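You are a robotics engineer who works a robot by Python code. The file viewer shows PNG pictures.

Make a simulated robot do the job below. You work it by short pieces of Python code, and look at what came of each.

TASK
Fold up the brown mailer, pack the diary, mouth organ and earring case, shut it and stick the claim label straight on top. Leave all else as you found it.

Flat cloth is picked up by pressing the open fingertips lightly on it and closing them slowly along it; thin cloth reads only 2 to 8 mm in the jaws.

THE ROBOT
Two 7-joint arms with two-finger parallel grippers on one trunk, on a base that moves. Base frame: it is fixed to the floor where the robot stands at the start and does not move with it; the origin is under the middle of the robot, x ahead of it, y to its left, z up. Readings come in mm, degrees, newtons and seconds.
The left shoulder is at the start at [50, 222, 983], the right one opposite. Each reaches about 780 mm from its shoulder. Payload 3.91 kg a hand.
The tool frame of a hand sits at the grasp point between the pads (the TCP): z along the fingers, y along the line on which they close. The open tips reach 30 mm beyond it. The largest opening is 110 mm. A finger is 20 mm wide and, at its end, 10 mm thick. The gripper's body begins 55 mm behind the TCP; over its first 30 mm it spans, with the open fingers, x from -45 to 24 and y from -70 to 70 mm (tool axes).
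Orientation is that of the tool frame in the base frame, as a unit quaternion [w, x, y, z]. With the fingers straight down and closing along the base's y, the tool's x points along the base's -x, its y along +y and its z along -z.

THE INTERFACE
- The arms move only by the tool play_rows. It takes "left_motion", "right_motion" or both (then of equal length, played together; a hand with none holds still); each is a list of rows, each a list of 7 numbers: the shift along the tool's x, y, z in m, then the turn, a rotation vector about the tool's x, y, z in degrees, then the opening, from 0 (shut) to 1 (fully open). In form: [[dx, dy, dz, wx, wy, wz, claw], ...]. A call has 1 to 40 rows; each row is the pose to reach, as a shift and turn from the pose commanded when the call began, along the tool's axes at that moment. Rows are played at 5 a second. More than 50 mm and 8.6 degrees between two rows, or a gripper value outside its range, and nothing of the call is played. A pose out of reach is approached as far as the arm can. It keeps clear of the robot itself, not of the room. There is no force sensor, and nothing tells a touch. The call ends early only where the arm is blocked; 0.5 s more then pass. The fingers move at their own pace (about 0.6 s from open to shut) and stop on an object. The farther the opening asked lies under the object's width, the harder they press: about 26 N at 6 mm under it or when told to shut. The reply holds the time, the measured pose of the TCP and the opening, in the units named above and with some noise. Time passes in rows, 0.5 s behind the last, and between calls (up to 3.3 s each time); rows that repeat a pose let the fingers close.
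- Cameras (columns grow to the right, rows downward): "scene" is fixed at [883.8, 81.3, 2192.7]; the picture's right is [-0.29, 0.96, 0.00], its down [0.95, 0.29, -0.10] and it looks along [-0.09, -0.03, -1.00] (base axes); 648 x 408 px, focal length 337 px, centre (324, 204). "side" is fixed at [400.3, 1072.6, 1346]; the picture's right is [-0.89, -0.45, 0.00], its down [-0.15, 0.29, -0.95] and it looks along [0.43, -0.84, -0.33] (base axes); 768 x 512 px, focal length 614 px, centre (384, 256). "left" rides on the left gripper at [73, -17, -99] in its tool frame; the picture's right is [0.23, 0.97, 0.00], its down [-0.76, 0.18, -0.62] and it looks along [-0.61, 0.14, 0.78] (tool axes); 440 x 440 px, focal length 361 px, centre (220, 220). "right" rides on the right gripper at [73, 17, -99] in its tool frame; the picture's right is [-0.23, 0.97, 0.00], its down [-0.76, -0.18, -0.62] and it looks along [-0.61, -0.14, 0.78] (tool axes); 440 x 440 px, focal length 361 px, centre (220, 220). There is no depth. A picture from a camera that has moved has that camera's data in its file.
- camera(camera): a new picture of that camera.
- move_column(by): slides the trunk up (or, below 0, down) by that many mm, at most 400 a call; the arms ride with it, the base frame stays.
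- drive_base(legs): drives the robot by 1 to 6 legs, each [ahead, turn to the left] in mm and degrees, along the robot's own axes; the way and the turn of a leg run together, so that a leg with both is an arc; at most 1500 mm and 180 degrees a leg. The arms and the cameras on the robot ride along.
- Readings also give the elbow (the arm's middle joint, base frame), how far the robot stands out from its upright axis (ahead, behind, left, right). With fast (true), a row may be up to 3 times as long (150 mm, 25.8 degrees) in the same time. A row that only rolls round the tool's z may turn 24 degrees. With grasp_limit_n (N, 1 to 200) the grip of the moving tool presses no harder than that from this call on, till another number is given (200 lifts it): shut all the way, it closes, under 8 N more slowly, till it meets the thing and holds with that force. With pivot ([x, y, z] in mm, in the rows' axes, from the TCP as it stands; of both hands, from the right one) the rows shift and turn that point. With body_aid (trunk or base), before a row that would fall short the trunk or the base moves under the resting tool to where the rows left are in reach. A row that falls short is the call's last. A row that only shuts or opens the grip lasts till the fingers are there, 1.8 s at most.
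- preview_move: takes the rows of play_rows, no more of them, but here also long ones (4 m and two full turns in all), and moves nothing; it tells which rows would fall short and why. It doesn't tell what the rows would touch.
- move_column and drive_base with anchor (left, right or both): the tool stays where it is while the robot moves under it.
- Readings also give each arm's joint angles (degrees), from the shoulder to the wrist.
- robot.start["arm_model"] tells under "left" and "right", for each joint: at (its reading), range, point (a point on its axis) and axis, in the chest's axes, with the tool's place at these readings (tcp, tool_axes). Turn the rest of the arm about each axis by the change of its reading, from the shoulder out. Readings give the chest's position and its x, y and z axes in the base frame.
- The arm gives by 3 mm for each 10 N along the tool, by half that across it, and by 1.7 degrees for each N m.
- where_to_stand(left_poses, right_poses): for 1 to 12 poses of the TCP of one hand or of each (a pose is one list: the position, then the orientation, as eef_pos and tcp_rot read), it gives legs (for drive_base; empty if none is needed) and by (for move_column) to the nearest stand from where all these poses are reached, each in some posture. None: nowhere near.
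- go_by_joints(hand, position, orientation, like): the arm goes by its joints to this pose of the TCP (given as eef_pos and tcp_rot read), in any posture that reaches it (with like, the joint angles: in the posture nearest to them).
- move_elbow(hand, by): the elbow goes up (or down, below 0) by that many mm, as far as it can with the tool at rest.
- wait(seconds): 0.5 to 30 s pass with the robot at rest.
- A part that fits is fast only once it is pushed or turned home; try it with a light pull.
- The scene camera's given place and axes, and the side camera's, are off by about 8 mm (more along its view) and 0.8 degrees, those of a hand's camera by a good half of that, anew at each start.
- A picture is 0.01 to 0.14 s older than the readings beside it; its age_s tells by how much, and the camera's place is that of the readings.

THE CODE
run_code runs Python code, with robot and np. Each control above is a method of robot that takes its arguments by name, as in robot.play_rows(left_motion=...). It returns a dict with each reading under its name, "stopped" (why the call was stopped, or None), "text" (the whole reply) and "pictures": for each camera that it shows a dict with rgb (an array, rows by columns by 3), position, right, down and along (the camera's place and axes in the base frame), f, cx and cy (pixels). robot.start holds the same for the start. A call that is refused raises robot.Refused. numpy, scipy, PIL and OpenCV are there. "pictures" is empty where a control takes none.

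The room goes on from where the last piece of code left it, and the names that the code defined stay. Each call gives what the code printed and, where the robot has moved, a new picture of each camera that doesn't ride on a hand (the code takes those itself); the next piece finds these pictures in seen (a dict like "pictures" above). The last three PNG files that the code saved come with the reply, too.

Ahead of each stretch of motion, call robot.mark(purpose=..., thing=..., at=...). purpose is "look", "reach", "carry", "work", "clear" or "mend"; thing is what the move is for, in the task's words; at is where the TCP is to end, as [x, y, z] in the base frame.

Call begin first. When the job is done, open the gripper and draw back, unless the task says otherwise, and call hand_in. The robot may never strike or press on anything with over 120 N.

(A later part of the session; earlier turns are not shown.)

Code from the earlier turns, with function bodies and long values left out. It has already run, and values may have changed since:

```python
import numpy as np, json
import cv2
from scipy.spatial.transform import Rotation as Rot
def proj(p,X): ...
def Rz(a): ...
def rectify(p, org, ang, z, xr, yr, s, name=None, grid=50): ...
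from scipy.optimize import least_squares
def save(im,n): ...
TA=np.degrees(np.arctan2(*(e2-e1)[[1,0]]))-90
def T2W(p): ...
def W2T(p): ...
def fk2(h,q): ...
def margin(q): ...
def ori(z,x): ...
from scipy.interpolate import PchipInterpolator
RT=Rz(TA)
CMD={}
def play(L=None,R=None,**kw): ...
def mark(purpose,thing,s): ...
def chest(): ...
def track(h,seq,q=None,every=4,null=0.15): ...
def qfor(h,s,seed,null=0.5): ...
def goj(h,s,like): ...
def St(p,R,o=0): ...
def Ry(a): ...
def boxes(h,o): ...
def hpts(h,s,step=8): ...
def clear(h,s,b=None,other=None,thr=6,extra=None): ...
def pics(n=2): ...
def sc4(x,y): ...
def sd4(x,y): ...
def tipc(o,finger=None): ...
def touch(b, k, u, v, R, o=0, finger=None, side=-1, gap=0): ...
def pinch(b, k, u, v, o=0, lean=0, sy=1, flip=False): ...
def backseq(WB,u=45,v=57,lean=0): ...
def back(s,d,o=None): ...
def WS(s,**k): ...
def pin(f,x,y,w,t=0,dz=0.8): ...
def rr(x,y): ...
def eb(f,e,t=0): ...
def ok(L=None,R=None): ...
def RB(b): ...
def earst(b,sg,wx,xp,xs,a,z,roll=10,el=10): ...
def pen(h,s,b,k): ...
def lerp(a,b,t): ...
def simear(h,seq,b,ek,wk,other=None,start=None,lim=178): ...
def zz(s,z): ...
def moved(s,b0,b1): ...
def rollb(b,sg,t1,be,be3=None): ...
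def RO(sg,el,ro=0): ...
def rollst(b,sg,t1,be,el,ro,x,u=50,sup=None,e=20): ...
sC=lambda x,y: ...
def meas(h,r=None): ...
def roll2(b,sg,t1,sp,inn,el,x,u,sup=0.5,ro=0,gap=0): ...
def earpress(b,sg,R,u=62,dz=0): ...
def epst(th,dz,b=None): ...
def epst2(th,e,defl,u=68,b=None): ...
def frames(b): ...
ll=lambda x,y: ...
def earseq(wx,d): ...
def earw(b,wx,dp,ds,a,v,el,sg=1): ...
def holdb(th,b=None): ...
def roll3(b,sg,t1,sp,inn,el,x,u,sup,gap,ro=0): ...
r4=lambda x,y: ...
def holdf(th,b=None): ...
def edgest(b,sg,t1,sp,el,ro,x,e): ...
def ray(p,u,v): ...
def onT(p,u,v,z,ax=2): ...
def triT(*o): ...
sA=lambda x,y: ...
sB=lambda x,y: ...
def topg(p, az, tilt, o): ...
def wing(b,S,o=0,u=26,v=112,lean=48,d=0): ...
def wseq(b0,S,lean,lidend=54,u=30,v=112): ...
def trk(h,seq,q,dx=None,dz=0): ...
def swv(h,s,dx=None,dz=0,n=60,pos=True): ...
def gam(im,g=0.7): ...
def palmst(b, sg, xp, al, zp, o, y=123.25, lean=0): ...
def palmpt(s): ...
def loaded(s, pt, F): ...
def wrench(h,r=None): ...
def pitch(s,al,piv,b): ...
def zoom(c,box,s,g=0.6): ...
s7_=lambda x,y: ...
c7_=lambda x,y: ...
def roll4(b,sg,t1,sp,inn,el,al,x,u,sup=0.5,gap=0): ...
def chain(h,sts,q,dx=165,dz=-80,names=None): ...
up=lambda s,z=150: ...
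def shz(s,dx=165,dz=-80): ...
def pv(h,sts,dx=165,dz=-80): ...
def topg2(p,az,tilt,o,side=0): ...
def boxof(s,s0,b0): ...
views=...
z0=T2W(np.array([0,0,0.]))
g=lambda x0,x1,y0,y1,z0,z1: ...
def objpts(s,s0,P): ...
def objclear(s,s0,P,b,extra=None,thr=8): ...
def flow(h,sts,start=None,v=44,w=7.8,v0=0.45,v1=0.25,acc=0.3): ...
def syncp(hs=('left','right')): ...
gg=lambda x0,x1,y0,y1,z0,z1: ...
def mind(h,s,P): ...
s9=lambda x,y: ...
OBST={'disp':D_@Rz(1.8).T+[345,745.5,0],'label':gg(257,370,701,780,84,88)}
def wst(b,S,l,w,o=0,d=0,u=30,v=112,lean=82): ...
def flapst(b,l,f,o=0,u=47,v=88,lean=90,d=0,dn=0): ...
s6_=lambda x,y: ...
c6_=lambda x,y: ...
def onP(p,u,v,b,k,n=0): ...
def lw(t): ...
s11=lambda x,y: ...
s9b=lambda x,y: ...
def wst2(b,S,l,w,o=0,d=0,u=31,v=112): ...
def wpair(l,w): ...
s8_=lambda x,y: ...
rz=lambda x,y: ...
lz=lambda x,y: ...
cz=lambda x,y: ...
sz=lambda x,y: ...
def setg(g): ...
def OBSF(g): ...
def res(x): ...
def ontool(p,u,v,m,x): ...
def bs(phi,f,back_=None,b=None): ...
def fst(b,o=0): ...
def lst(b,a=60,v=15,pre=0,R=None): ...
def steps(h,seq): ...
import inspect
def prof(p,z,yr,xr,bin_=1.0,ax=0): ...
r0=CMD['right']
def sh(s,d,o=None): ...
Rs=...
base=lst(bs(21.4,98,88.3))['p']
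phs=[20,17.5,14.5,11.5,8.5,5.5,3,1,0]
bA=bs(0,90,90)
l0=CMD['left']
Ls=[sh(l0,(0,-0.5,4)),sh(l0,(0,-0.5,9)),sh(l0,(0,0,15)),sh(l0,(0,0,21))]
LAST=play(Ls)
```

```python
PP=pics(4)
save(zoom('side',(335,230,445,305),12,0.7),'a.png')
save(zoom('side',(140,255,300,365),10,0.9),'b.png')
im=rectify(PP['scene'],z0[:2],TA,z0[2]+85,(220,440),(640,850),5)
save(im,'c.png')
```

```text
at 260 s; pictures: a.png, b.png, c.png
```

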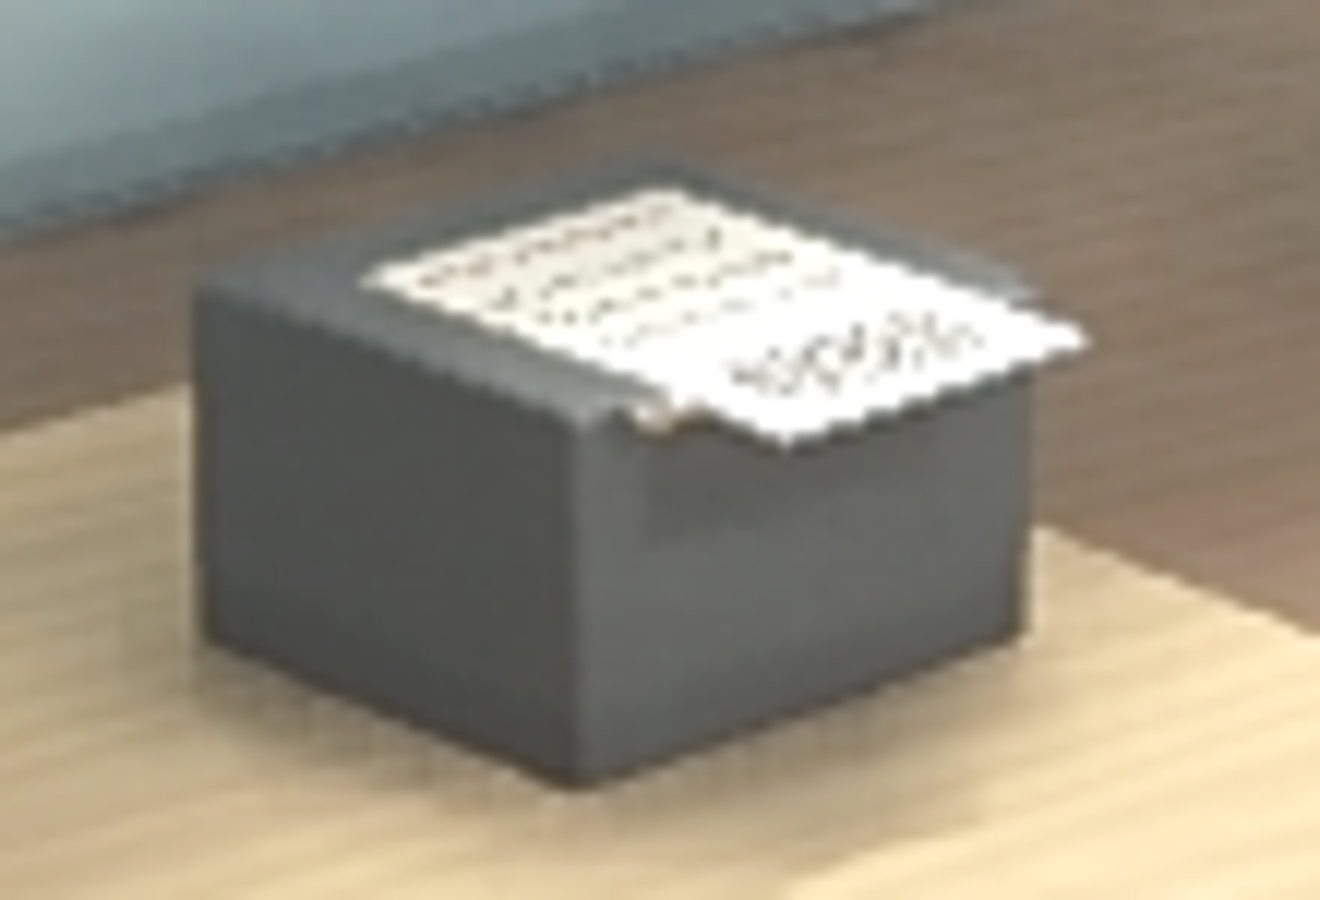

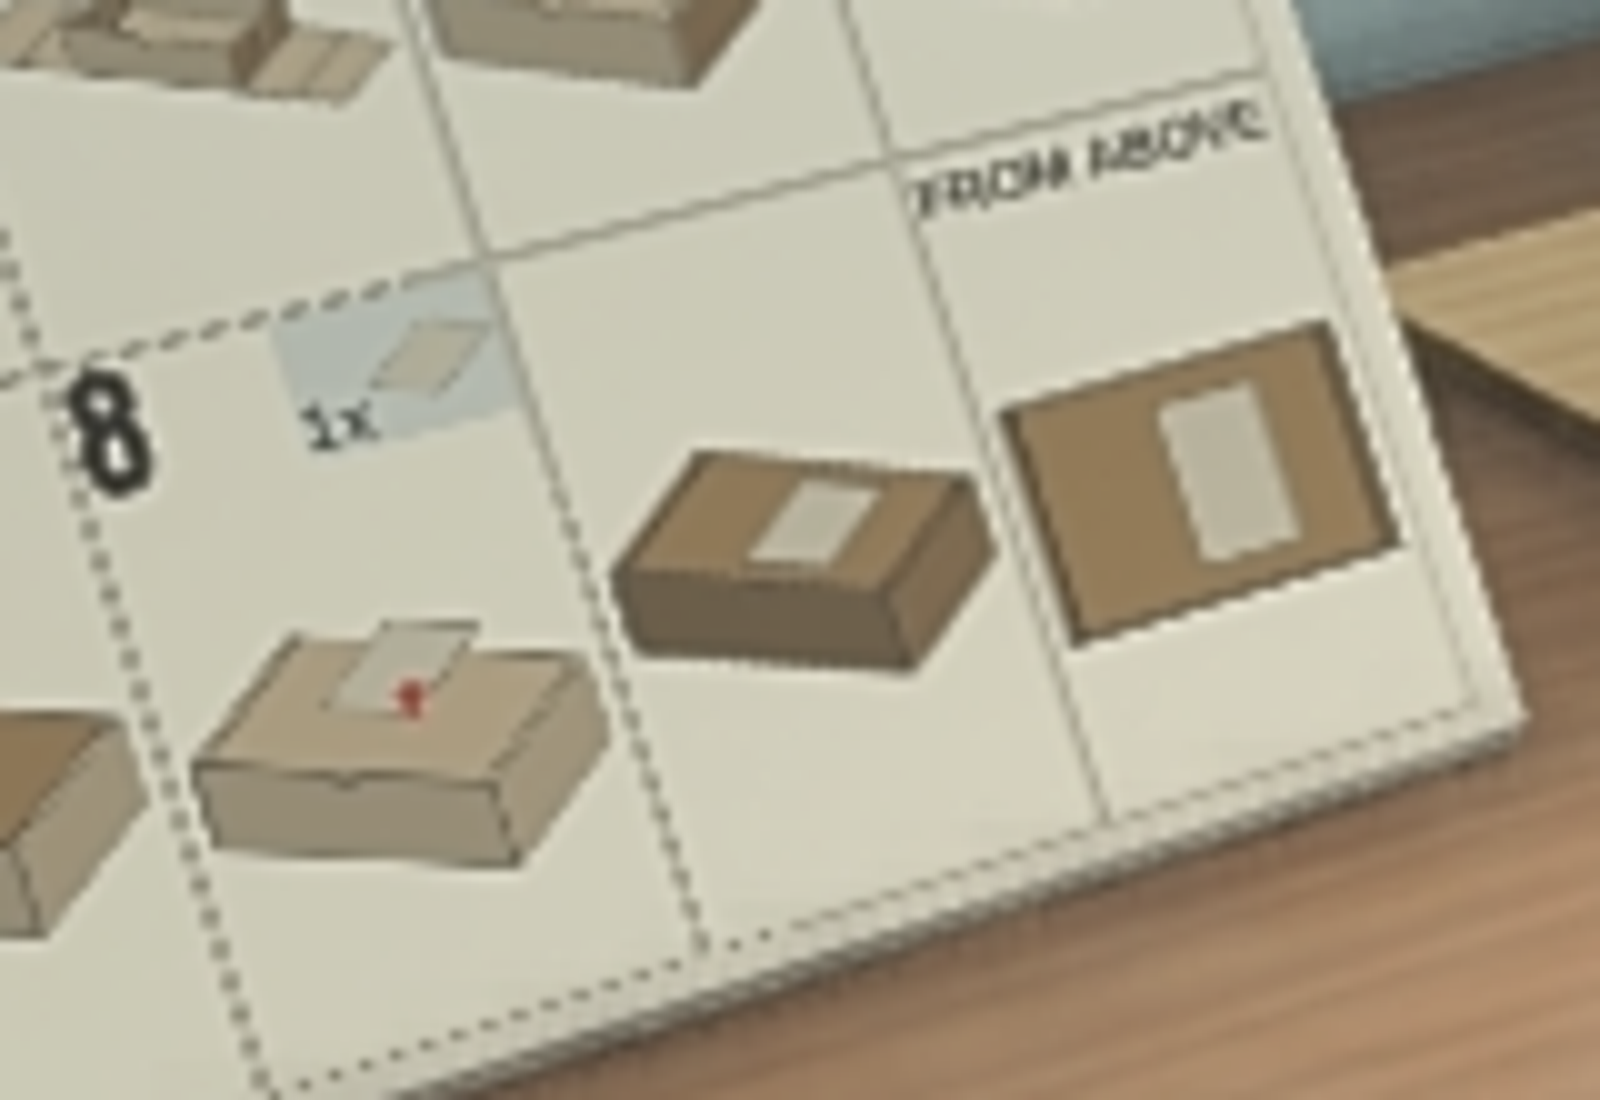

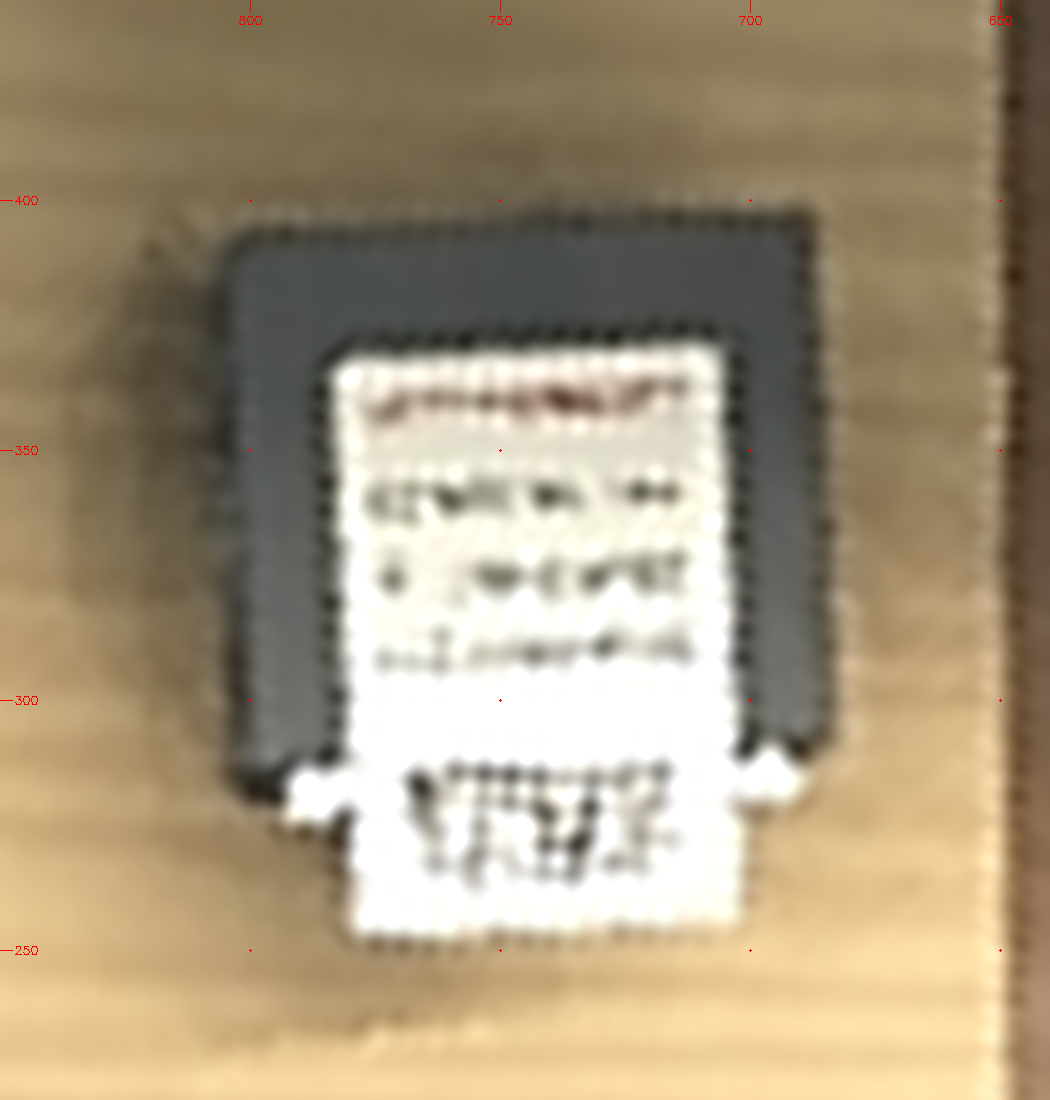

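```python
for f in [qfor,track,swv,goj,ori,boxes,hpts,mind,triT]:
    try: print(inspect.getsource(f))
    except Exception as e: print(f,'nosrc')
Hc=cv2.getPerspectiveTransform(np.float32([[1000,412],[1325,320],[1402,545],[1078,648]]),np.float32([[126.5,82],[-126.5,82],[-126.5,-82],[126.5,-82]]))
print(cv2.perspectiveTransform(np.float32([[[1160,403],[1252,380],[1303,540],[1207,563]]]),Hc).round(1))
print(type(OBST), OBST.keys() if isinstance(OBST,dict) else OBST.shape)
```

```text
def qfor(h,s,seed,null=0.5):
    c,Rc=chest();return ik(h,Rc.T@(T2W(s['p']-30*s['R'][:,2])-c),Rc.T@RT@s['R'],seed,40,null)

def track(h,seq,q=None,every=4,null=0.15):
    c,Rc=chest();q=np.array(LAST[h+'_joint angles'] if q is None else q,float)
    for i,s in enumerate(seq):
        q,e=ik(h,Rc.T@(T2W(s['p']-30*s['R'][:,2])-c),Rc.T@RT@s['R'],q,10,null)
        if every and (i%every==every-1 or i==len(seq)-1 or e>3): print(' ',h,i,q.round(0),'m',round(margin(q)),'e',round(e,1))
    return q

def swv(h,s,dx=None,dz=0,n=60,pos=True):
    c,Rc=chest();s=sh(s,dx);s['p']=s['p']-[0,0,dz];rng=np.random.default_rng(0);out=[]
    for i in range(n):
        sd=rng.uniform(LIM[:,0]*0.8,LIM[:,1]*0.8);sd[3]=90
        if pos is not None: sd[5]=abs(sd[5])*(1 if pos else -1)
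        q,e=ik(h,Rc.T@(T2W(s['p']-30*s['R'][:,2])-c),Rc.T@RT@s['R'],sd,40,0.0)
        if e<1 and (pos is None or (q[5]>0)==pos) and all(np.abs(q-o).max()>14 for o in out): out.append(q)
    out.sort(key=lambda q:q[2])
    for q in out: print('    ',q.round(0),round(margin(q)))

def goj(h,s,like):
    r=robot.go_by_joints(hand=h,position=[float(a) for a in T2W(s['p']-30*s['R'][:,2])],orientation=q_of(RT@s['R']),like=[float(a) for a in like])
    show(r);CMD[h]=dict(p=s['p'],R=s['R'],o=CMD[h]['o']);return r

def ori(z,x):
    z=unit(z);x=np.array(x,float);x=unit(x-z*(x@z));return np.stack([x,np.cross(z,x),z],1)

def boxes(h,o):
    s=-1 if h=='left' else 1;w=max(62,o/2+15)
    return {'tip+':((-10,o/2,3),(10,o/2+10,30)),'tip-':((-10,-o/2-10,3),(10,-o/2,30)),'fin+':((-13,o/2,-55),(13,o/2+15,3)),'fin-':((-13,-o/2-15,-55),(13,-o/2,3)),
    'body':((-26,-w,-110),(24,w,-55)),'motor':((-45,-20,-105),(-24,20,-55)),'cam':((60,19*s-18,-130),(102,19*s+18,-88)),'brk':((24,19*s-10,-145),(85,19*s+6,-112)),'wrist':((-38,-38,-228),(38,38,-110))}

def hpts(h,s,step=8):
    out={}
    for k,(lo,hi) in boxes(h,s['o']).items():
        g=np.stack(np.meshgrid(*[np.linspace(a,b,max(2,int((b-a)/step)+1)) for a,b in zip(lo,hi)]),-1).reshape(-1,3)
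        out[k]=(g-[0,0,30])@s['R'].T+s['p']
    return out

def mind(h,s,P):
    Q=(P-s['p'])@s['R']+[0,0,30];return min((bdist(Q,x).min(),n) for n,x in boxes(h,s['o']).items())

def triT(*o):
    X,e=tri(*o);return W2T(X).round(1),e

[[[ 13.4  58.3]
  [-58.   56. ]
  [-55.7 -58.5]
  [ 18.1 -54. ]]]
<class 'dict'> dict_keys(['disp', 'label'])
at 260 s; pictures: none, as the robot has not moved
```

```python
def sh(s,d=None,o=None): return St(s['p']+(0 if d is None else np.array(d,float)),s['R'],s['o'] if o is None else o)
def lab(p,pitch,yaw,side=-1,o=0):
    R=Rz(yaw)@Ry(pitch)@ori((1,0,0),(0,side,0));return St(p,R,o)
print(lab((0,0,0),5,0)['R'].round(2))
for side in (-1,1):
    print('side',side)
    G=lab((272,741,85),5,1.8,side,24)
    pre=back(G,45,24)
    mid=St((270,520,175),Rot.from_matrix(G['R']).as_matrix(),12)
    a=lerp(CMD['left'],pre,0.15);a['p']=np.array([345,370,140.])
    m=lerp(CMD['left'],pre,0.55);m['p']=np.array([280,560,175.])
    m2=lerp(CMD['left'],pre,0.92);m2['p']=np.array([225,715,110.])
    seq=flow('left',[a,m,m2,pre])
    q=track('left',seq,every=4)
    q=track('left',flow('left',[G],start=pre),q,every=10)
    P=lab((277,295,96),9,0,side)
    q=track('left',flow('left',[sh(G,(-10,0,40)),sh(P,(-10,60,40)),P],start=G),q,every=3)
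    print(ok(seq))
```

```text
[[ 0.  -0.1  1. ]
 [-1.   0.   0. ]
 [ 0.  -1.  -0.1]]
side -1
  left 3 [ 115.   18. -114.   98.  -96.   76.   64.] m 33 e 0.0
  left 7 [ 123.   43. -124.  132. -126.   83.   57.] m 12 e 0.0
  left 10 [ 116.   77. -133.  144. -164.   80.   31.] m 0 e 45.5
  left 11 [ 106.   92. -132.  144. -164.   71.   23.] m 0 e 143.9
  left 12 [ 110.  106. -142.  144. -164.   61.   17.] m 0 e 229.6
  left 13 [ 139.  144. -147.  138. -164.   30.  -44.] m 0 e 50.2
  left 14 [ 138.  147. -147.  131. -160.   17.  -63.] m 0 e 37.6
  left 15 [ 137.  146. -147.  126. -152.    9.  -73.] m 0 e 37.8
  left 16 [ 136.  145. -147.  123. -146.    5.  -79.] m 0 e 42.7
  left 0 [ 141.  145. -147.  122. -143.    7.  -84.] m 0 e 63.2
  left 1 [ 146.  145. -147.  120. -140.    9.  -88.] m 0 e 88.0
  left 2 [ 149.  146. -147.  118. -138.   10.  -91.] m 0 e 97.7
  left 0 [ 148.  146. -147.  121. -137.   14.  -91.] m 0 e 65.5
  left 1 [ 149.  147. -147.  126. -139.   19.  -88.] m 0 e 35.1
  left 2 [ 151.  147. -147.  133. -155.   25.  -76.] m 0 e 97.5
  left 3 [ 153.  147. -147.  140. -164.   31.  -70.] m 0 e 160.5
  left 4 [ 158.  147. -147.  144. -164.   39.  -71.] m 0 e 207.3
  left 5 [ 161.  147. -147.  144. -164.   46.  -68.] m 0 e 241.4
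  left 6 [ 163.  147. -147.  144. -164.   51.  -63.] m 0 e 283.2
  left 7 [ 164.  147. -147.  144. -164.   56.  -56.] m 0 e 337.1
  left 8 [ 165.  147. -147.  144. -164.   59.  -47.] m 0 e 401.8
  left 9 [ 165.  147. -147.  144. -164.   63.  -38.] m 0 e 474.4
  left 10 [ 164.  147. -147.  144. -164.   66.  -27.] m 0 e 553.5
  left 11 [ 164.  147. -147.  144. -164.   65.  -22.] m 0 e 600.0
  left 12 [ 165.  147. -147.  144. -164.   63.  -22.] m 0 e 619.8
  left 13 [ 165.  147. -147.  144. -164.   63.  -22.] m 0 e 628.0
preview 17 rows: left hand would fall short: row 11, 12, 13, 14, 15, 16, 17 (row 11: joint 4 at its end (1 is at the shoulder); short by 37.0 mm and 7.0 degrees; another posture of the arm reaches the last pose; with body_aid the robot looks for a place from which the rows are in reach)
False
side 1
  left 3 [ 112.   34. -110.  106.  -97.   60.   91.] m 37 e 0.0
  left 7 [ 108.   75. -108.  134. -124.   51.  110.] m 10 e 0.0
  left 11 [ 109.  112. -126.  139. -162.   24.  131.] m 2 e 0.0
  left 14 [ 132.  140. -147.  128. -150.    9.  106.] m 0 e 11.4
  left 15 [ 135.  144. -147.  125. -146.    6.  100.] m 0 e 32.7
  left 16 [ 137.  145. -147.  124. -142.    5.   96.] m 0 e 41.4
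  left 0 [ 141.  145. -147.  122. -140.    7.   93.] m 0 e 61.5
  left 1 [ 146.  146. -147.  119. -138.   10.   90.] m 0 e 86.0
  left 2 [ 149.  146. -147.  118. -136.   11.   87.] m 0 e 95.5
  left 0 [ 149.  146. -147.  121. -135.   14.   87.] m 0 e 63.5
  left 1 [ 149.  147. -147.  126. -138.   19.   91.] m 0 e 33.9
  left 2 [ 151.  147. -147.  133. -155.   25.  103.] m 0 e 97.4
  left 3 [ 153.  147. -147.  140. -164.   31.  110.] m 0 e 160.4
  left 4 [ 158.  147. -147.  144. -164.   39.  109.] m 0 e 207.2
  left 5 [ 161.  147. -147.  144. -164.   46.  112.] m 0 e 241.3
  left 6 [ 163.  147. -147.  144. -164.   51.  117.] m 0 e 283.2
  left 7 [ 164.  147. -147.  144. -164.   56.  124.] m 0 e 337.2
  left 8 [ 165.  147. -147.  144. -164.   59.  133.] m 0 e 401.8
  left 9 [ 165.  147. -147.  144. -164.   63.  142.] m 0 e 474.3
  left 10 [ 164.  147. -147.  144. -164.   66.  153.] m 0 e 553.1
  left 11 [ 164.  147. -147.  144. -164.   65.  157.] m 0 e 599.2
  left 12 [ 165.  147. -147.  144. -164.   64.  158.] m 0 e 618.7
  left 13 [ 165.  147. -147.  144. -164.   63.  157.] m 0 e 627.0
preview 17 rows: left hand would fall short: row 16, 17 (row 16: joint 2, 3 at its end (1 is at the shoulder); short by 16.0 mm and 4.0 degrees; another posture of the arm reaches the last pose; with body_aid the robot looks for a place from which the rows are in reach)
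False
at 260 s; pictures: scene, side
```

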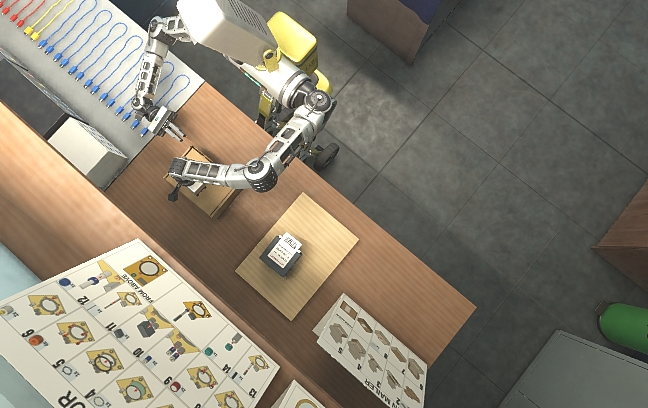

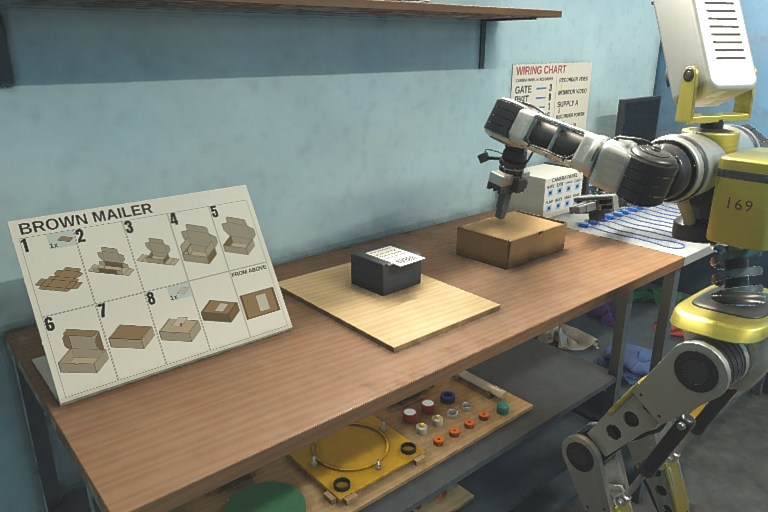

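```python
for dx in (0,130):
  for nm,s in (('G',lab((272,741,85),5,1.8,-1)),('M',lab((262,530,125),7,1,-1)),('P',lab((277,295,96),9,0,-1))):
    print(dx,nm);swv('left',s,(dx,0,0),n=40,pos=None)
```

```text
0 G
     [ 102.   96. -147.  117.  -66.  -44. -127.] 0
     [  83.   94. -129.  117.  -65.  -47. -126.] 18
     [  62.   94. -110.  117.  115.   48.   55.] 27
     [   8.   94.  -58.  117.  -64.  -52. -123.] 27
     [  -7.   95.  -44.  117.  -64.  -53. -122.] 27
     [-38.  49.  19. 117. 135.  11.   6.] 27
     [-36.  46.  20. 117. -32.  -9. 171.] 1
     [-35.  43.  21. 117. 164.   8. -27.] 0
     [-34.  42.  21. 117.  -4.  -7. 140.] 27
     [ -33.   39.   22.  117. -164.    8.  -62.] 0
     [ -31.   36.   23.  117. -145.    9.  -82.] 19
     [ -3.  -4.  48. 117.  64. -53.  33.] 19
     [  17.  -16.   66.  117. -124.   74. -160.] 7
     [ 21. -18.  70. 117.  54. -78.  18.] 5
     [  36.  -21.   85.  117. -133.   89. -172.] 0
     [  57.  -19.  105.  117. -147.  102.  172.] 0
     [  63.  -18.  110.  117.   29. -105.  -13.] 5
     [  79.   -9.  125.  117.   13. -111.  -30.] 4
     [ 99.  11. 144. 117. 164. 111. 118.] 0
     [ 161.   84.  147.  117.  -63.  -55. -121.] 0
0 M
     [  66.   65. -110.  141.  -35.  -83. -164.] 3
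     [ 53.  66. -96. 141. 144.  80.  11.] 3
     [ -7.  46. -29. 141. -36. -57. 158.] 3
     [-17.  26. -14. 141. 153.  46. -46.] 3
     [-17.  26. -14. 141. -27. -45. 133.] 3
     [-20.  11.  -7. 141. 164.  40. -68.] 0
     [-20. -23.   7. 141.  17. -40.  56.] 0
     [ -20.  -23.    7.  141. -163.   40. -124.] 0
0 P
     [  95.   -7. -132.  114. -164.  109.   49.] 0
     [  62.   11. -104.  114.  -22. -107. -172.] 0
     [ 44.  13. -88. 114. -37. -98. 172.] 0
     [ 39.  12. -84. 114. 140.  95. -12.] 20
     [ 22.   8. -68. 114. -51. -81. 155.] 17
     [  4.  -2. -53. 114. -61. -64. 143.] 21
     [ -9. -13. -43. 114. -66. -48. 134.] 10
     [-11. -15. -42. 114. 113.  46. -48.] 8
130 G
     [ 101.   67. -147.   96.  -51.  -49. -115.] 0
     [  74.   74. -111.   96.  -54.  -40. -126.] 36
     [  70.   74. -106.   96.  126.   39.   53.] 38
     [  36.   74.  -64.   96.  -54.  -31. -137.] 35
     [  19.   70.  -42.   96.  -53.  -25. -145.] 27
     [  2.  54. -11.  96. -28. -13. 172.] 0
     [  1.  51.  -7.  96. 164.  12. -23.] 0
     [  1.  50.  -7.  96. -14. -11. 154.] 18
     [  1.  44.  -1.  96.  11. -11. 123.] 48
     [   1.   43.    1.   96. -164.   12.  -63.] 0
     [   1.   38.    5.   96. -149.   13.  -82.] 15
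     [ 10.  11.  28.  96.  54. -36.  44.] 34
     [  26.   -8.   52.   96. -133.   56. -158.] 14
     [ 31. -12.  58.  96.  45. -60.  17.] 11
     [  40.  -16.   70.   96. -141.   68. -172.] 0
     [  59.  -19.   92.   96. -152.   78.  172.] 0
     [ 77. -14. 115.  96.  14. -85. -26.] 9
     [101.   6. 147.  96. -12. -85. -58.] 0
130 M
     [ 101.   44. -138.  117.  -17.  -74. -141.] 9
     [  67.   55.  -95.  117.  -23.  -65. -166.] 6
     [ 65.  55. -93. 117. 157.  65.  12.] 7
     [ 35.  50. -56. 117. -24. -57. 172.] 0
     [ 21.  42. -38. 117. -23. -52. 157.] 15
     [  9.  21. -17. 117. 164.  44. -53.] 0
     [  7.  15. -12. 117. -13. -42. 117.] 27
     [  6.  -8.   3. 117.   1. -39.  81.] 15
     [  8. -23.  14. 117.  11. -41.  56.] 0
130 P
     [  99.   -5. -137.   92. -164.   83.   47.] 0
     [  81.    7. -115.   92.   -3.  -85. -155.] 17
     [  65.   11.  -95.   92.  -17.  -82. -172.] 0
     [ 54.  11. -82.  92. 154.  78.  -3.] 10
     [ 49.  10. -76.  92. -30. -75. 172.] 0
     [ 32.   3. -56.  92. -42. -64. 156.] 16
     [ 11. -23. -25.  92. 123.  38. -52.] 0
     [ 11. -23. -25.  92. -57. -38. 128.] 0
at 260 s; pictures: none, as the robot has not moved
```

```python
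def fkT(h,q,o=0):
    c,Rc=chest();p,R,P,A=fk2(h,q);Rt=RT.T@Rc@R
    return St(W2T(c+Rc@p)+30*Rt[:,2],Rt,o),np.array([W2T(c+Rc@x) for x in P])
s,P=fkT('left',LAST['left_joint angles']);print(s['p'].round(1),P.round(0),W2T(LAST['left_elbow']))
def lab(p,pitch,yaw,psi=0,o=0,side=1):
    R=Rz(yaw)@Ry(pitch)@Rz(psi)@ori((1,0,0),(0,side,0));return St(p,R,o)
for psi in (0,-15,-25):
  for dz in (0,80):
    print('psi',psi,'dz',dz)
    for nm,s,seeds in (('G',lab((272,745,85),5,1.8,psi),[[62,94,-110,117,-65,-48,55]]),('M',lab((300,530,135),7,1,psi),[[66,65,-110,141,-35,-83,16]]),('P',lab((277,299,96),9,0,psi),[[44,13,-88,114,-37,-98,-8],[70,13,-108,114,-17,-98,-8]])):
        for sd_ in seeds:
            q,e=qfor('left',sh(s,(0,0,-dz)),sd_,0);_,P=fkT('left',q)
            print('  ',nm,q.round(0),round(margin(q)),round(e,1),'elbow',(P[3]+[0,0,dz]).round(0))
```

```text
[357.5 328.4  93.7] [[-128.  471.  309.]
 [-128.  535.  309.]
 [ -43.  549.  333.]
 [ 160.  563.  380.]
 [ 220.  493.  362.]
 [ 313.  329.  309.]
 [ 324.  329.  255.]] [160.8 563.7 378.4]
psi 0 dz 0
   G [  62.   94. -110.  117.  -66.  -48.   56.] 27 0.0 elbow [-133.  833.  304.]
   M [  70.   63. -107.  136.  -28.  -78.   15.] 8 0.0 elbow [ 13. 792. 252.]
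   P [ 44.  14. -88. 114. -37. -98.  -8.] 17 0.0 elbow [ 77. 585.  99.]
   P [  61.   12. -103.  114.  -23. -106.    7.] 9 0.0 elbow [128. 578. 163.]
psi 0 dz 80
   G [  57.   81. -117.  103.  -70.  -60.   64.] 30 0.0 elbow [-79. 826. 346.]
   M [  61.   57. -111.  124.  -40.  -79.   25.] 20 0.0 elbow [ 24. 774. 297.]
   P [ 39.  14. -93. 103. -43. -91.   3.] 24 0.0 elbow [ 55. 586. 160.]
   P [  54.   11. -109.  103.  -29. -100.   16.] 15 0.0 elbow [107. 572. 210.]
psi -15 dz 0
   G [  63.   96. -109.  107.  -99.  -40.   88.] 37 0.0 elbow [-141.  833.  308.]
   M [  73.   75. -109.  134.  -38.  -52.   24.] 10 0.0 elbow [-37. 817. 275.]
   P [ 47.  25. -89. 122. -33. -80.  -4.] 22 0.0 elbow [ 74. 644. 119.]
   P [  65.   23. -107.  122.  -26.  -88.   11.] 22 0.0 elbow [124. 634. 184.]
psi -15 dz 80
   G [  57.   83. -116.   94.  -95.  -54.   87.] 31 0.0 elbow [-87. 828. 351.]
   M [  64.   67. -113.  122.  -53.  -57.   35.] 22 0.0 elbow [-11. 801. 323.]
   P [ 42.  24. -95. 109. -43. -74.   7.] 35 0.0 elbow [ 56. 640. 180.]
   P [  58.   21. -113.  109.  -35.  -84.   20.] 31 0.0 elbow [109. 623. 231.]
psi -25 dz 0
   G [  62.   94. -107.   98. -121.  -43.  110.] 40 0.0 elbow [-134.  833.  306.]
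   M [  74.   80. -109.  129.  -50.  -35.   36.] 15 0.0 elbow [-61. 824. 283.]
   P [ 49.  33. -90. 124. -32. -66.  -0.] 20 0.0 elbow [ 68. 680. 138.]
   P [  67.   30. -109.  124.  -29.  -74.   14.] 20 0.0 elbow [114. 669. 200.]
psi -25 dz 80
   G [  56.   81. -114.   85. -113.  -55.  103.] 33 0.0 elbow [-82. 827. 348.]
   M [  65.   71. -113.  118.  -67.  -44.   49.] 26 0.0 elbow [-29. 810. 333.]
   P [ 44.  31. -96. 111. -45. -61.  12.] 33 0.0 elbow [ 53. 671. 196.]
   P [  60.   27. -115.  111.  -40.  -72.   24.] 32 0.0 elbow [105. 654. 246.]
at 260 s; pictures: none, as the robot has not moved
```

```python
def edgefit(p,z,c0,yaw0,half,thr=None,rng=9,span=0.7,chan=2):
    # fit a bright rectangle on plane z; returns centre,yaw,size from 4 edges
    out={}
    R2=Rz(yaw0)[:2,:2];img=p['rgb'][...,chan].astype(np.float32)
    for k,(ax,sg) in {'far':(0,1),'near':(0,-1),'left':(1,1),'right':(1,-1)}.items():
        pts=[]
        for t in np.linspace(-span,span,29)*half[1-ax]:
            d=np.linspace(-rng,rng,73);Lc=np.zeros((73,2));Lc[:,ax]=sg*(half[ax]+d);Lc[:,1-ax]=t
            X=Lc@R2.T+c0;Wd=np.array([T2W([x,y,z]) for x,y in X]);uv=proj(p,Wd).astype(np.float32)-0.5
            v=cv2.remap(img,uv[None,:,0],uv[None,:,1],cv2.INTER_LINEAR)[0];hi,lo=v[:16].max(),np.median(v[-12:])
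            if hi-lo<40: continue
            m=(hi+lo)/2;i=np.where(v>m)[0].max()
            if i<72: pts.append((t,d[i]+(v[i]-m)/(v[i]-v[i+1])*(d[1]-d[0])))
        pts=np.array(pts)
        if len(pts)>8:
            for _ in range(3):
                a,b_=np.polyfit(pts[:,0],pts[:,1],1);r=pts[:,1]-a*pts[:,0]-b_;pts=pts[np.abs(r)<max(2*r.std(),0.3)]
            out[k]=(round(half[ax]+b_,1),round(yaw0+np.degrees(a)*(-sg if ax==0 else sg),2),len(pts),round(r.std(),2))
    return out
print(edgefit(PP['scene'],85,np.array([311.5,743]),1.8,(57.5,38.5)))
# side-camera corners (zoom 12, origin 335,230)
cs={'FL':(785,448),'FR':(1090,345),'BR':(675,187),'BL':(360,280)}
sc_={'FL':(252.6,779.6),'FR':(255,702.3),'BR':(370.5,705.8),'BL':(368,783.4)}
for k,(u,v) in cs.items():
    uv=proj(PP['scene'],T2W([*sc_[k],85]))
    print(k,triT((PP['scene'],*uv),(PP['side'],335+u/12,230+v/12)))
G=lab((272,745,85),5,1.8,-15,22);pre=back(G,45,22)
qG,_=qfor('left',pre,[63,96,-109,107,-99,-40,88],0);print(qG.round(0),pre['p'])
q0=np.array(LAST['left_joint angles'],float);bC=bs(-1.9,90,90)
for t in np.linspace(0,1,13):
    s,P=fkT('left',q0+(qG-q0)*t,0);print(round(t,2),s['p'].round(0),s['R'][:,2].round(2),clear('left',s,bC,CMD['right'],thr=25,extra=OBST))
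```

```text
{'far': (np.float64(58.4), np.float64(2.96), 28, np.float64(0.2)), 'near': (np.float64(57.5), np.float64(2.87), 26, np.float64(0.35)), 'left': (np.float64(38.1), np.float64(2.2), 22, np.float64(0.28)), 'right': (np.float64(39.3), np.float64(2.62), 22, np.float64(0.33))}
FL (array([253.1, 780.3,  86.2]), [0.8, 0.8])
FR (array([255.5, 703.3,  87.5]), [0.9, 0.9])
BR (array([369.6, 706.4,  90.7]), [0.1, 0.1])
BL (array([368. , 784.4,  89.1]), [1.0, 1.0])
[  61.  103. -111.  110. -105.  -43.   91.] [228.4 755.3  88.8]
0.0 [358. 328.  94.] [ 0.2 -0.  -1. ] tip+/lid:14 tip-/lid:14
0.08 [374. 349.  70.] [ 0.2 -0.1 -1. ] tip+/back:21 tip-/back:22 tip+/lid:-5 tip-/lid:-5 fin+/lid:16 fin-/lid:13
0.17 [386. 374.  50.] [ 0.3 -0.3 -0.9] tip+/back:8 tip-/back:10 fin+/back:12 fin-/back:14 tip+/lid:1 tip-/lid:3 fin+/lid:-4 fin-/lid:-7
0.25 [394. 403.  32.] [ 0.3 -0.4 -0.9] tip-/base:23 tip+/back:1 tip-/back:2 fin+/back:5 fin-/back:8 tip+/lid:17 tip-/lid:22 fin+/lid:-7 fin-/lid:-7 body/lid:19 motor/lid:13 motor/eFL:24 tip+/eBL:22 tip-/eBL:14 fin+/eBL:13 fin-/eBL:-1 body/eBL:23 motor/eBL:24 tip+/wL:15 tip-/wL:7 fin+/wL:4 fin-/wL:-7 body/wL:18 motor/wL:12 tip-/outL:17 fin+/outL:15 fin-/outL:1 body/outL:12 motor/outL:13 fin+/spL:9 fin-/spL:-4 body/spL:12 motor/spL:11 tip+/inL:19 tip-/inL:10 fin+/inL:9 fin-/inL:-4 body/inL:15 motor/inL:11
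0.33 [397. 437.  18.] [ 0.4 -0.4 -0.8] tip+/base:14 tip-/base:8 tip+/back:-1 tip-/back:2 fin+/back:5 fin-/back:17 fin+/lid:16 body/lid:22 motor/lid:14 motor/eFL:21 tip+/eBL:-5 tip-/eBL:-3 fin+/eBL:-4 fin-/eBL:3 body/eBL:22 motor/eBL:22 tip+/wL:1 tip-/wL:9 fin+/wL:0 fin-/wL:9 body/wL:21 motor/wL:14 tip+/outL:-5 tip-/outL:-4 fin+/outL:-6 fin-/outL:0 body/outL:15 motor/outL:7 fin+/spL:5 fin-/spL:19 body/spL:15 motor/spL:7 tip+/inL:-5 tip-/inL:-1 fin+/inL:-2 fin-/inL:7 body/inL:19 motor/inL:11 tip+/table:16 tip-/table:11
0.42 [395. 474.   8.] [ 0.5 -0.5 -0.7] tip+/base:22 tip+/eBL:22 tip+/outL:19 tip+/table:7 tip-/table:-0 fin-/table:16 body/table:25
0.5 [388. 514.   2.] [ 0.6 -0.5 -0.7] cam/disp:5 brk/disp:19 cam/label:17 tip+/table:1 tip-/table:-6 fin+/table:18 fin-/table:7 body/table:8
0.58 [375. 557.   2.] [ 0.7 -0.5 -0.6] cam/disp:-15 brk/disp:-8 wrist/disp:15 cam/label:-9 brk/label:-7 wrist/label:6 tip+/table:1 tip-/table:-7 fin+/table:16 fin-/table:4 body/table:-4
0.67 [356. 601.   7.] [ 0.8 -0.5 -0.5] body/disp:14 cam/disp:-17 brk/disp:2 wrist/disp:15 body/label:18 cam/label:-1 brk/label:3 wrist/label:-4 tip+/table:6 tip-/table:-2 fin+/table:19 fin-/table:6 body/table:-9
0.75 [331. 644.  18.] [ 0.8 -0.4 -0.4] tip+/disp:23 tip-/disp:21 fin+/disp:8 fin-/disp:8 body/disp:8 cam/disp:11 fin+/label:24 body/label:-6 cam/label:13 wrist/label:18 tip+/table:18 tip-/table:8 fin-/table:14 body/table:-8
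0.83 [301. 685.  35.] [ 0.9 -0.3 -0.3] tip+/disp:-5 tip-/disp:-5 fin+/disp:7 fin-/disp:11 fin+/label:17 body/label:15 body/table:-1
0.92 [266. 723.  59.] [ 0.9 -0.3 -0.2] tip+/disp:20 tip-/disp:22 tip+/label:13 tip-/label:23 fin+/label:11 fin-/label:24 body/table:13
1.0 [228. 755.  89.] [ 1.  -0.2 -0.1]
at 260 s; pictures: none, as the robot has not moved
```

```python
def armq(h,wp,q,j3):
    q=np.array(q,float);q[2]=j3
    def res(x):
        qq=q.copy();qq[[0,1,3]]=x;return fkT(h,qq)[1][5]-wp
    x=least_squares(res,q[[0,1,3]]).x;q[[0,1,3]]=x;return q
G=lab((272,745,87),5,2.6,-15,22);pre=back(G,42,22)
qG,_=qfor('left',pre,[63,96,-109,107,-99,-40,88],0)
w0=fkT('left',q0)[1][5];w1=fkT('left',qG)[1][5];print(w0,w1)
tt=[0,0.1,0.45,0.8,1];WP=PchipInterpolator(tt,np.array([w0,w0+[-8,22,24],[190,600,285],[40,775,165],w1]))
U=PchipInterpolator([0,0.1,0.5,0.85,1],[0,0.04,0.55,0.96,1])
D=[];q=q0.copy();QS=[]
for t in np.linspace(0,1,41):
    u=float(U(t));qq=q0+(qG-q0)*u;q[4:]=qq[4:];q=armq('left',WP(t),q,qq[2]);QS.append(q.copy());D.append(fkT('left',q,22*min(1,max(0,(t-0.3)/0.5)))[0])
d0=CMD['left']['p']-D[0]['p'];d1=pre['p']-D[-1]['p']
for i,s in enumerate(D): s['p']=s['p']+d0*(1-i/40)+d1*i/40
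for i in range(0,41,3): print(i,QS[i].round(0),D[i]['p'].round(0),D[i]['R'][:,2].round(2),clear('left',D[i],bC,CMD['right'],thr=25,extra=OBST))
seq=flow('left',D[1:-1]+[pre]);print(len(seq),steps('left',seq))
roll=[St(pre['p'],pre['R']@Rz(-a),22) for a in (20,40,60,80,100,115)]
print(ok(seq),ok(seq+roll))
```

```text
[312.6 328.8 309. ] [ 17.1 801.3 109.2]
0 [ 105.    9. -114.   76.  -80.   69.   64.] [357. 329.  93.] [ 0.2 -0.  -1. ] tip+/lid:14 tip-/lid:14
3 [ 109.   12. -113.   79.  -81.   66.   65.] [366. 333. 119.] [ 0.3 -0.1 -1. ] 
6 [ 110.   18. -113.   86.  -82.   60.   66.] [360. 342. 123.] [ 0.3 -0.1 -0.9] 
9 [ 110.   29. -113.   96.  -84.   51.   68.] [344. 356. 126.] [ 0.3 -0.3 -0.9] 
12 [ 109.   42. -113.  107.  -86.   40.   71.] [328. 377. 139.] [ 0.4 -0.5 -0.8] 
15 [ 107.   56. -112.  115.  -89.   27.   74.] [320. 407. 163.] [ 0.5 -0.6 -0.6] 
18 [ 105.   69. -112.  120.  -91.   15.   77.] [318. 447. 193.] [ 0.6 -0.7 -0.4] 
21 [ 102.   81. -112.  124.  -93.    4.   79.] [312. 499. 214.] [ 0.7 -0.7 -0.2] 
24 [  96.   93. -112.  126.  -95.   -8.   82.] [301. 568. 223.] [ 0.8 -0.6 -0.1] 
27 [  89.  102. -111.  125.  -98.  -19.   84.] [283. 643. 216.] [ 0.9 -0.4  0. ] 
30 [  81.  107. -111.  123. -100.  -30.   87.] [263. 700. 195.] [ 1.  -0.3  0.1] 
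33 [  74.  107. -111.  119. -101.  -37.   88.] [249. 729. 169.] [ 1.  -0.2  0.1] 
36 [  68.  106. -111.  115. -102.  -40.   89.] [239. 747. 136.] [ 1.  -0.2 -0. ] 
39 [  62.  104. -111.  112. -102.  -43.   89.] [232. 755. 102.] [ 1.  -0.2 -0.1] tip-/label:23
21 (np.float64(41.9), np.float64(7.7))
preview 21 rows: every row is in reach
preview 27 rows: left hand would fall short: row 26, 27 (row 26: joint 2, 5 at its end (1 is at the shoulder); short by 2.0 mm and 169.0 degrees; another posture of the arm reaches the last pose; with body_aid the robot looks for a place from which the rows are in reach)
True False
at 260 s; pictures: scene, side
```

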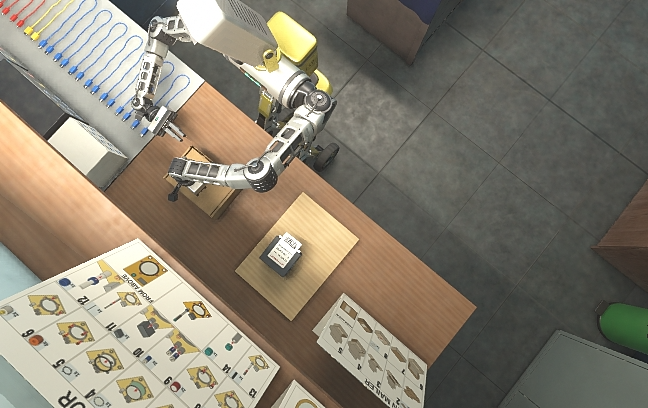

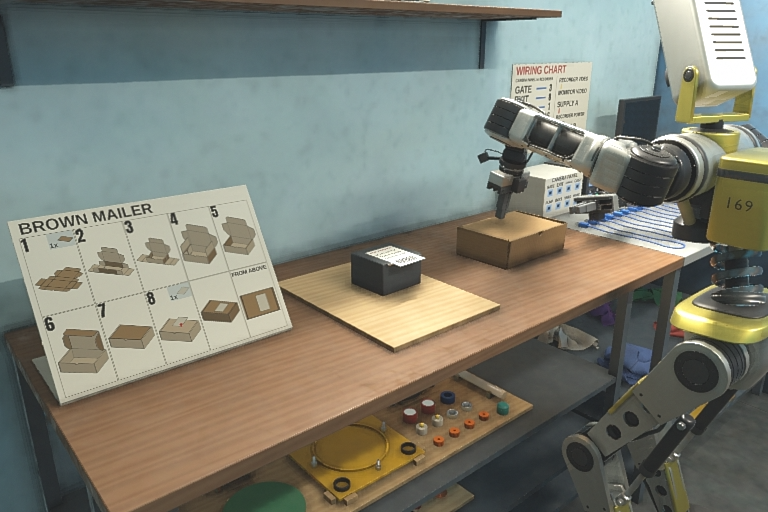

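```python
roll=[St(pre['p'],pre['R']@Rz(a),22) for a in (20,40,60,80,100,115)]
ok(seq+roll)
for k in (12,15,18):
    print('from',k)
    for t in np.linspace(0,1,9):
        s,P=fkT('left',QS[k]+(qG-QS[k])*t,22);print('  ',round(t,2),s['p'].round(0),clear('left',s,bC,CMD['right'],thr=20,extra=OBST))
```

```text
preview 27 rows: every row is in reach
from 12
   0.0 [328. 376. 139.] 
   0.12 [342. 401. 124.] 
   0.25 [351. 437. 109.] tip-/lid:19 tip-/wL:19 tip-/outL:13 tip-/spL:13 tip-/inL:16
   0.38 [354. 482.  96.] 
   0.5 [349. 534.  84.] cam/disp:13 cam/label:16
   0.62 [333. 590.  75.] cam/disp:4 cam/label:-9 brk/label:3
   0.75 [308. 648.  72.] tip+/disp:19 tip-/disp:19 fin+/disp:15 fin-/disp:16 fin+/label:17 fin-/label:15 body/label:14 cam/label:15
   0.88 [273. 704.  77.] tip+/disp:14 tip-/disp:17 tip+/label:-0 tip-/label:15 fin+/label:5 fin-/label:16
   1.0 [231. 754.  91.] 
from 15
   0.0 [320. 407. 163.] 
   0.12 [332. 435. 150.] 
   0.25 [339. 471. 136.] 
   0.38 [341. 513. 121.] 
   0.5 [334. 560. 107.] cam/label:20
   0.62 [320. 610.  95.] cam/label:-2
   0.75 [297. 661.  87.] tip+/disp:18 tip-/disp:12 fin-/disp:17 fin-/label:9
   0.88 [267. 709.  85.] tip+/label:8 tip-/label:8 fin+/label:15 fin-/label:15
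   1.0 [231. 754.  91.] 
from 18
   0.0 [319. 447. 194.] 
   0.12 [327. 477. 178.] 
   0.25 [331. 512. 162.] 
   0.38 [330. 550. 144.] 
   0.5 [322. 591. 127.] 
   0.62 [307. 633. 112.] cam/label:15
   0.75 [287. 676. 101.] tip-/disp:4 tip-/label:6 fin-/label:0
   0.88 [261. 716.  93.] tip+/label:16 tip-/label:2 fin-/label:19
   1.0 [231. 754.  91.]
at 260 s; pictures: scene, side
```

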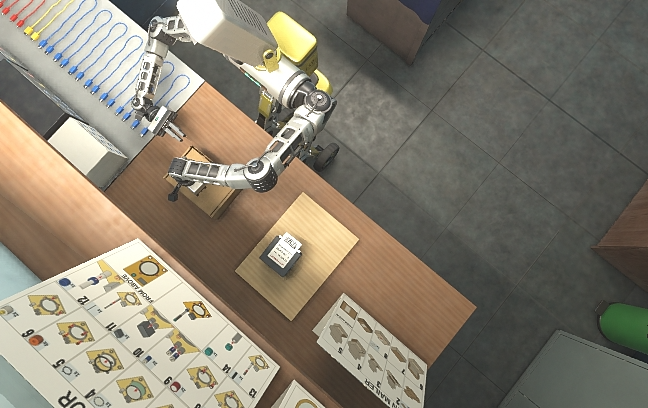

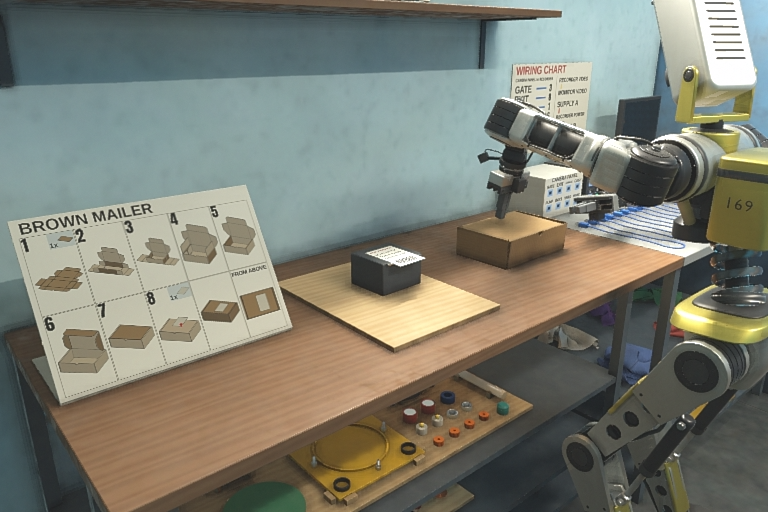

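```python
qq,e=qfor('left',St(pre['p'],pre['R']@Rz(40),22),qG,0);print(qG.round(0),qq.round(0))
Pl=lab((277,299,96),9,1,-15,0)
rest=[G,sh(G,(-5,0,35)),lab((310,600,128),7,2,-15),lab((315,480,125),8,1.5,-15),sh(Pl,(5,60,25)),Pl]
ok(seq+rest)
```

```text
[  61.  102. -111.  111. -102.  -43.   89.] [  63.  103. -112.  111. -103.  -42.   50.]
preview 27 rows: every row is in reach
at 260 s; pictures: scene, side
```

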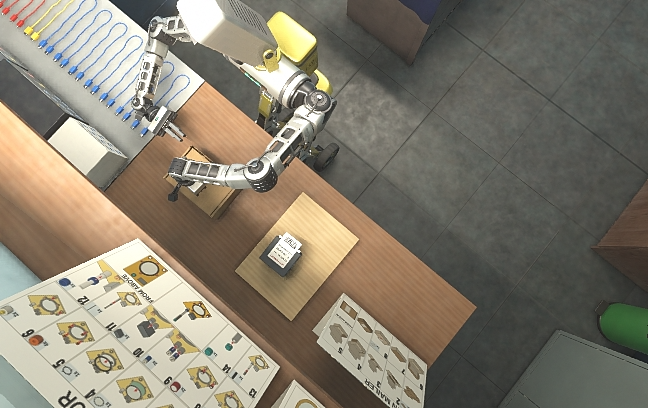

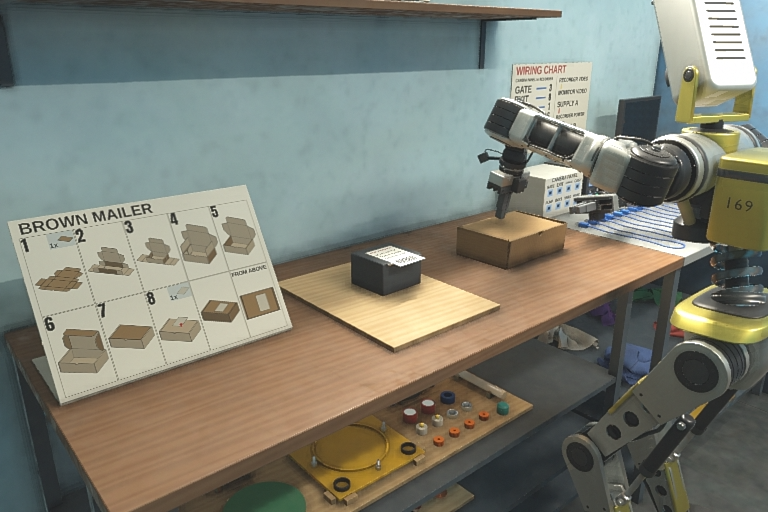

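```python
mark('reach','claim label',G)
LAST=play(seq)
PP=pics(3)
save(zoom('left',(0,0,440,440),3,0.8),'a.png')
save(zoom('side',(335,215,525,335),8,0.7),'b.png')
save(rectify(PP['scene'],z0[:2],TA,z0[2]+80,(200,440),(160,470),4),'c.png')
```

```text
TEXT ["left joints allow a turn about the tool's z of: [300.0, -80.0]"]
left tipT [229.9 753.   88.1] z [0.97, -0.21, -0.09] x [0.21, 0.98, -0.02] open 22.2 q [72, 104, -120, 112, -104, -40, 90]
right tipT [243.1 157.3 106.7] z [-0.01, 1.0, 0.01] x [0.23, -0.0, 0.97] open 10.9 q [34, 58, -50, 87, -22, 69, -90]
t 264.5 stopped None chest [-179.3  314.   309. ] [345.3, -286.8, -22.6] [-369.0, 113.0] [482.0, 293.0, 571.0, 534.0]
 err left [-1.3 -1.1 -2.4] 0.2
at 264 s; pictures: scene, side, a.png, b.png, c.png
```

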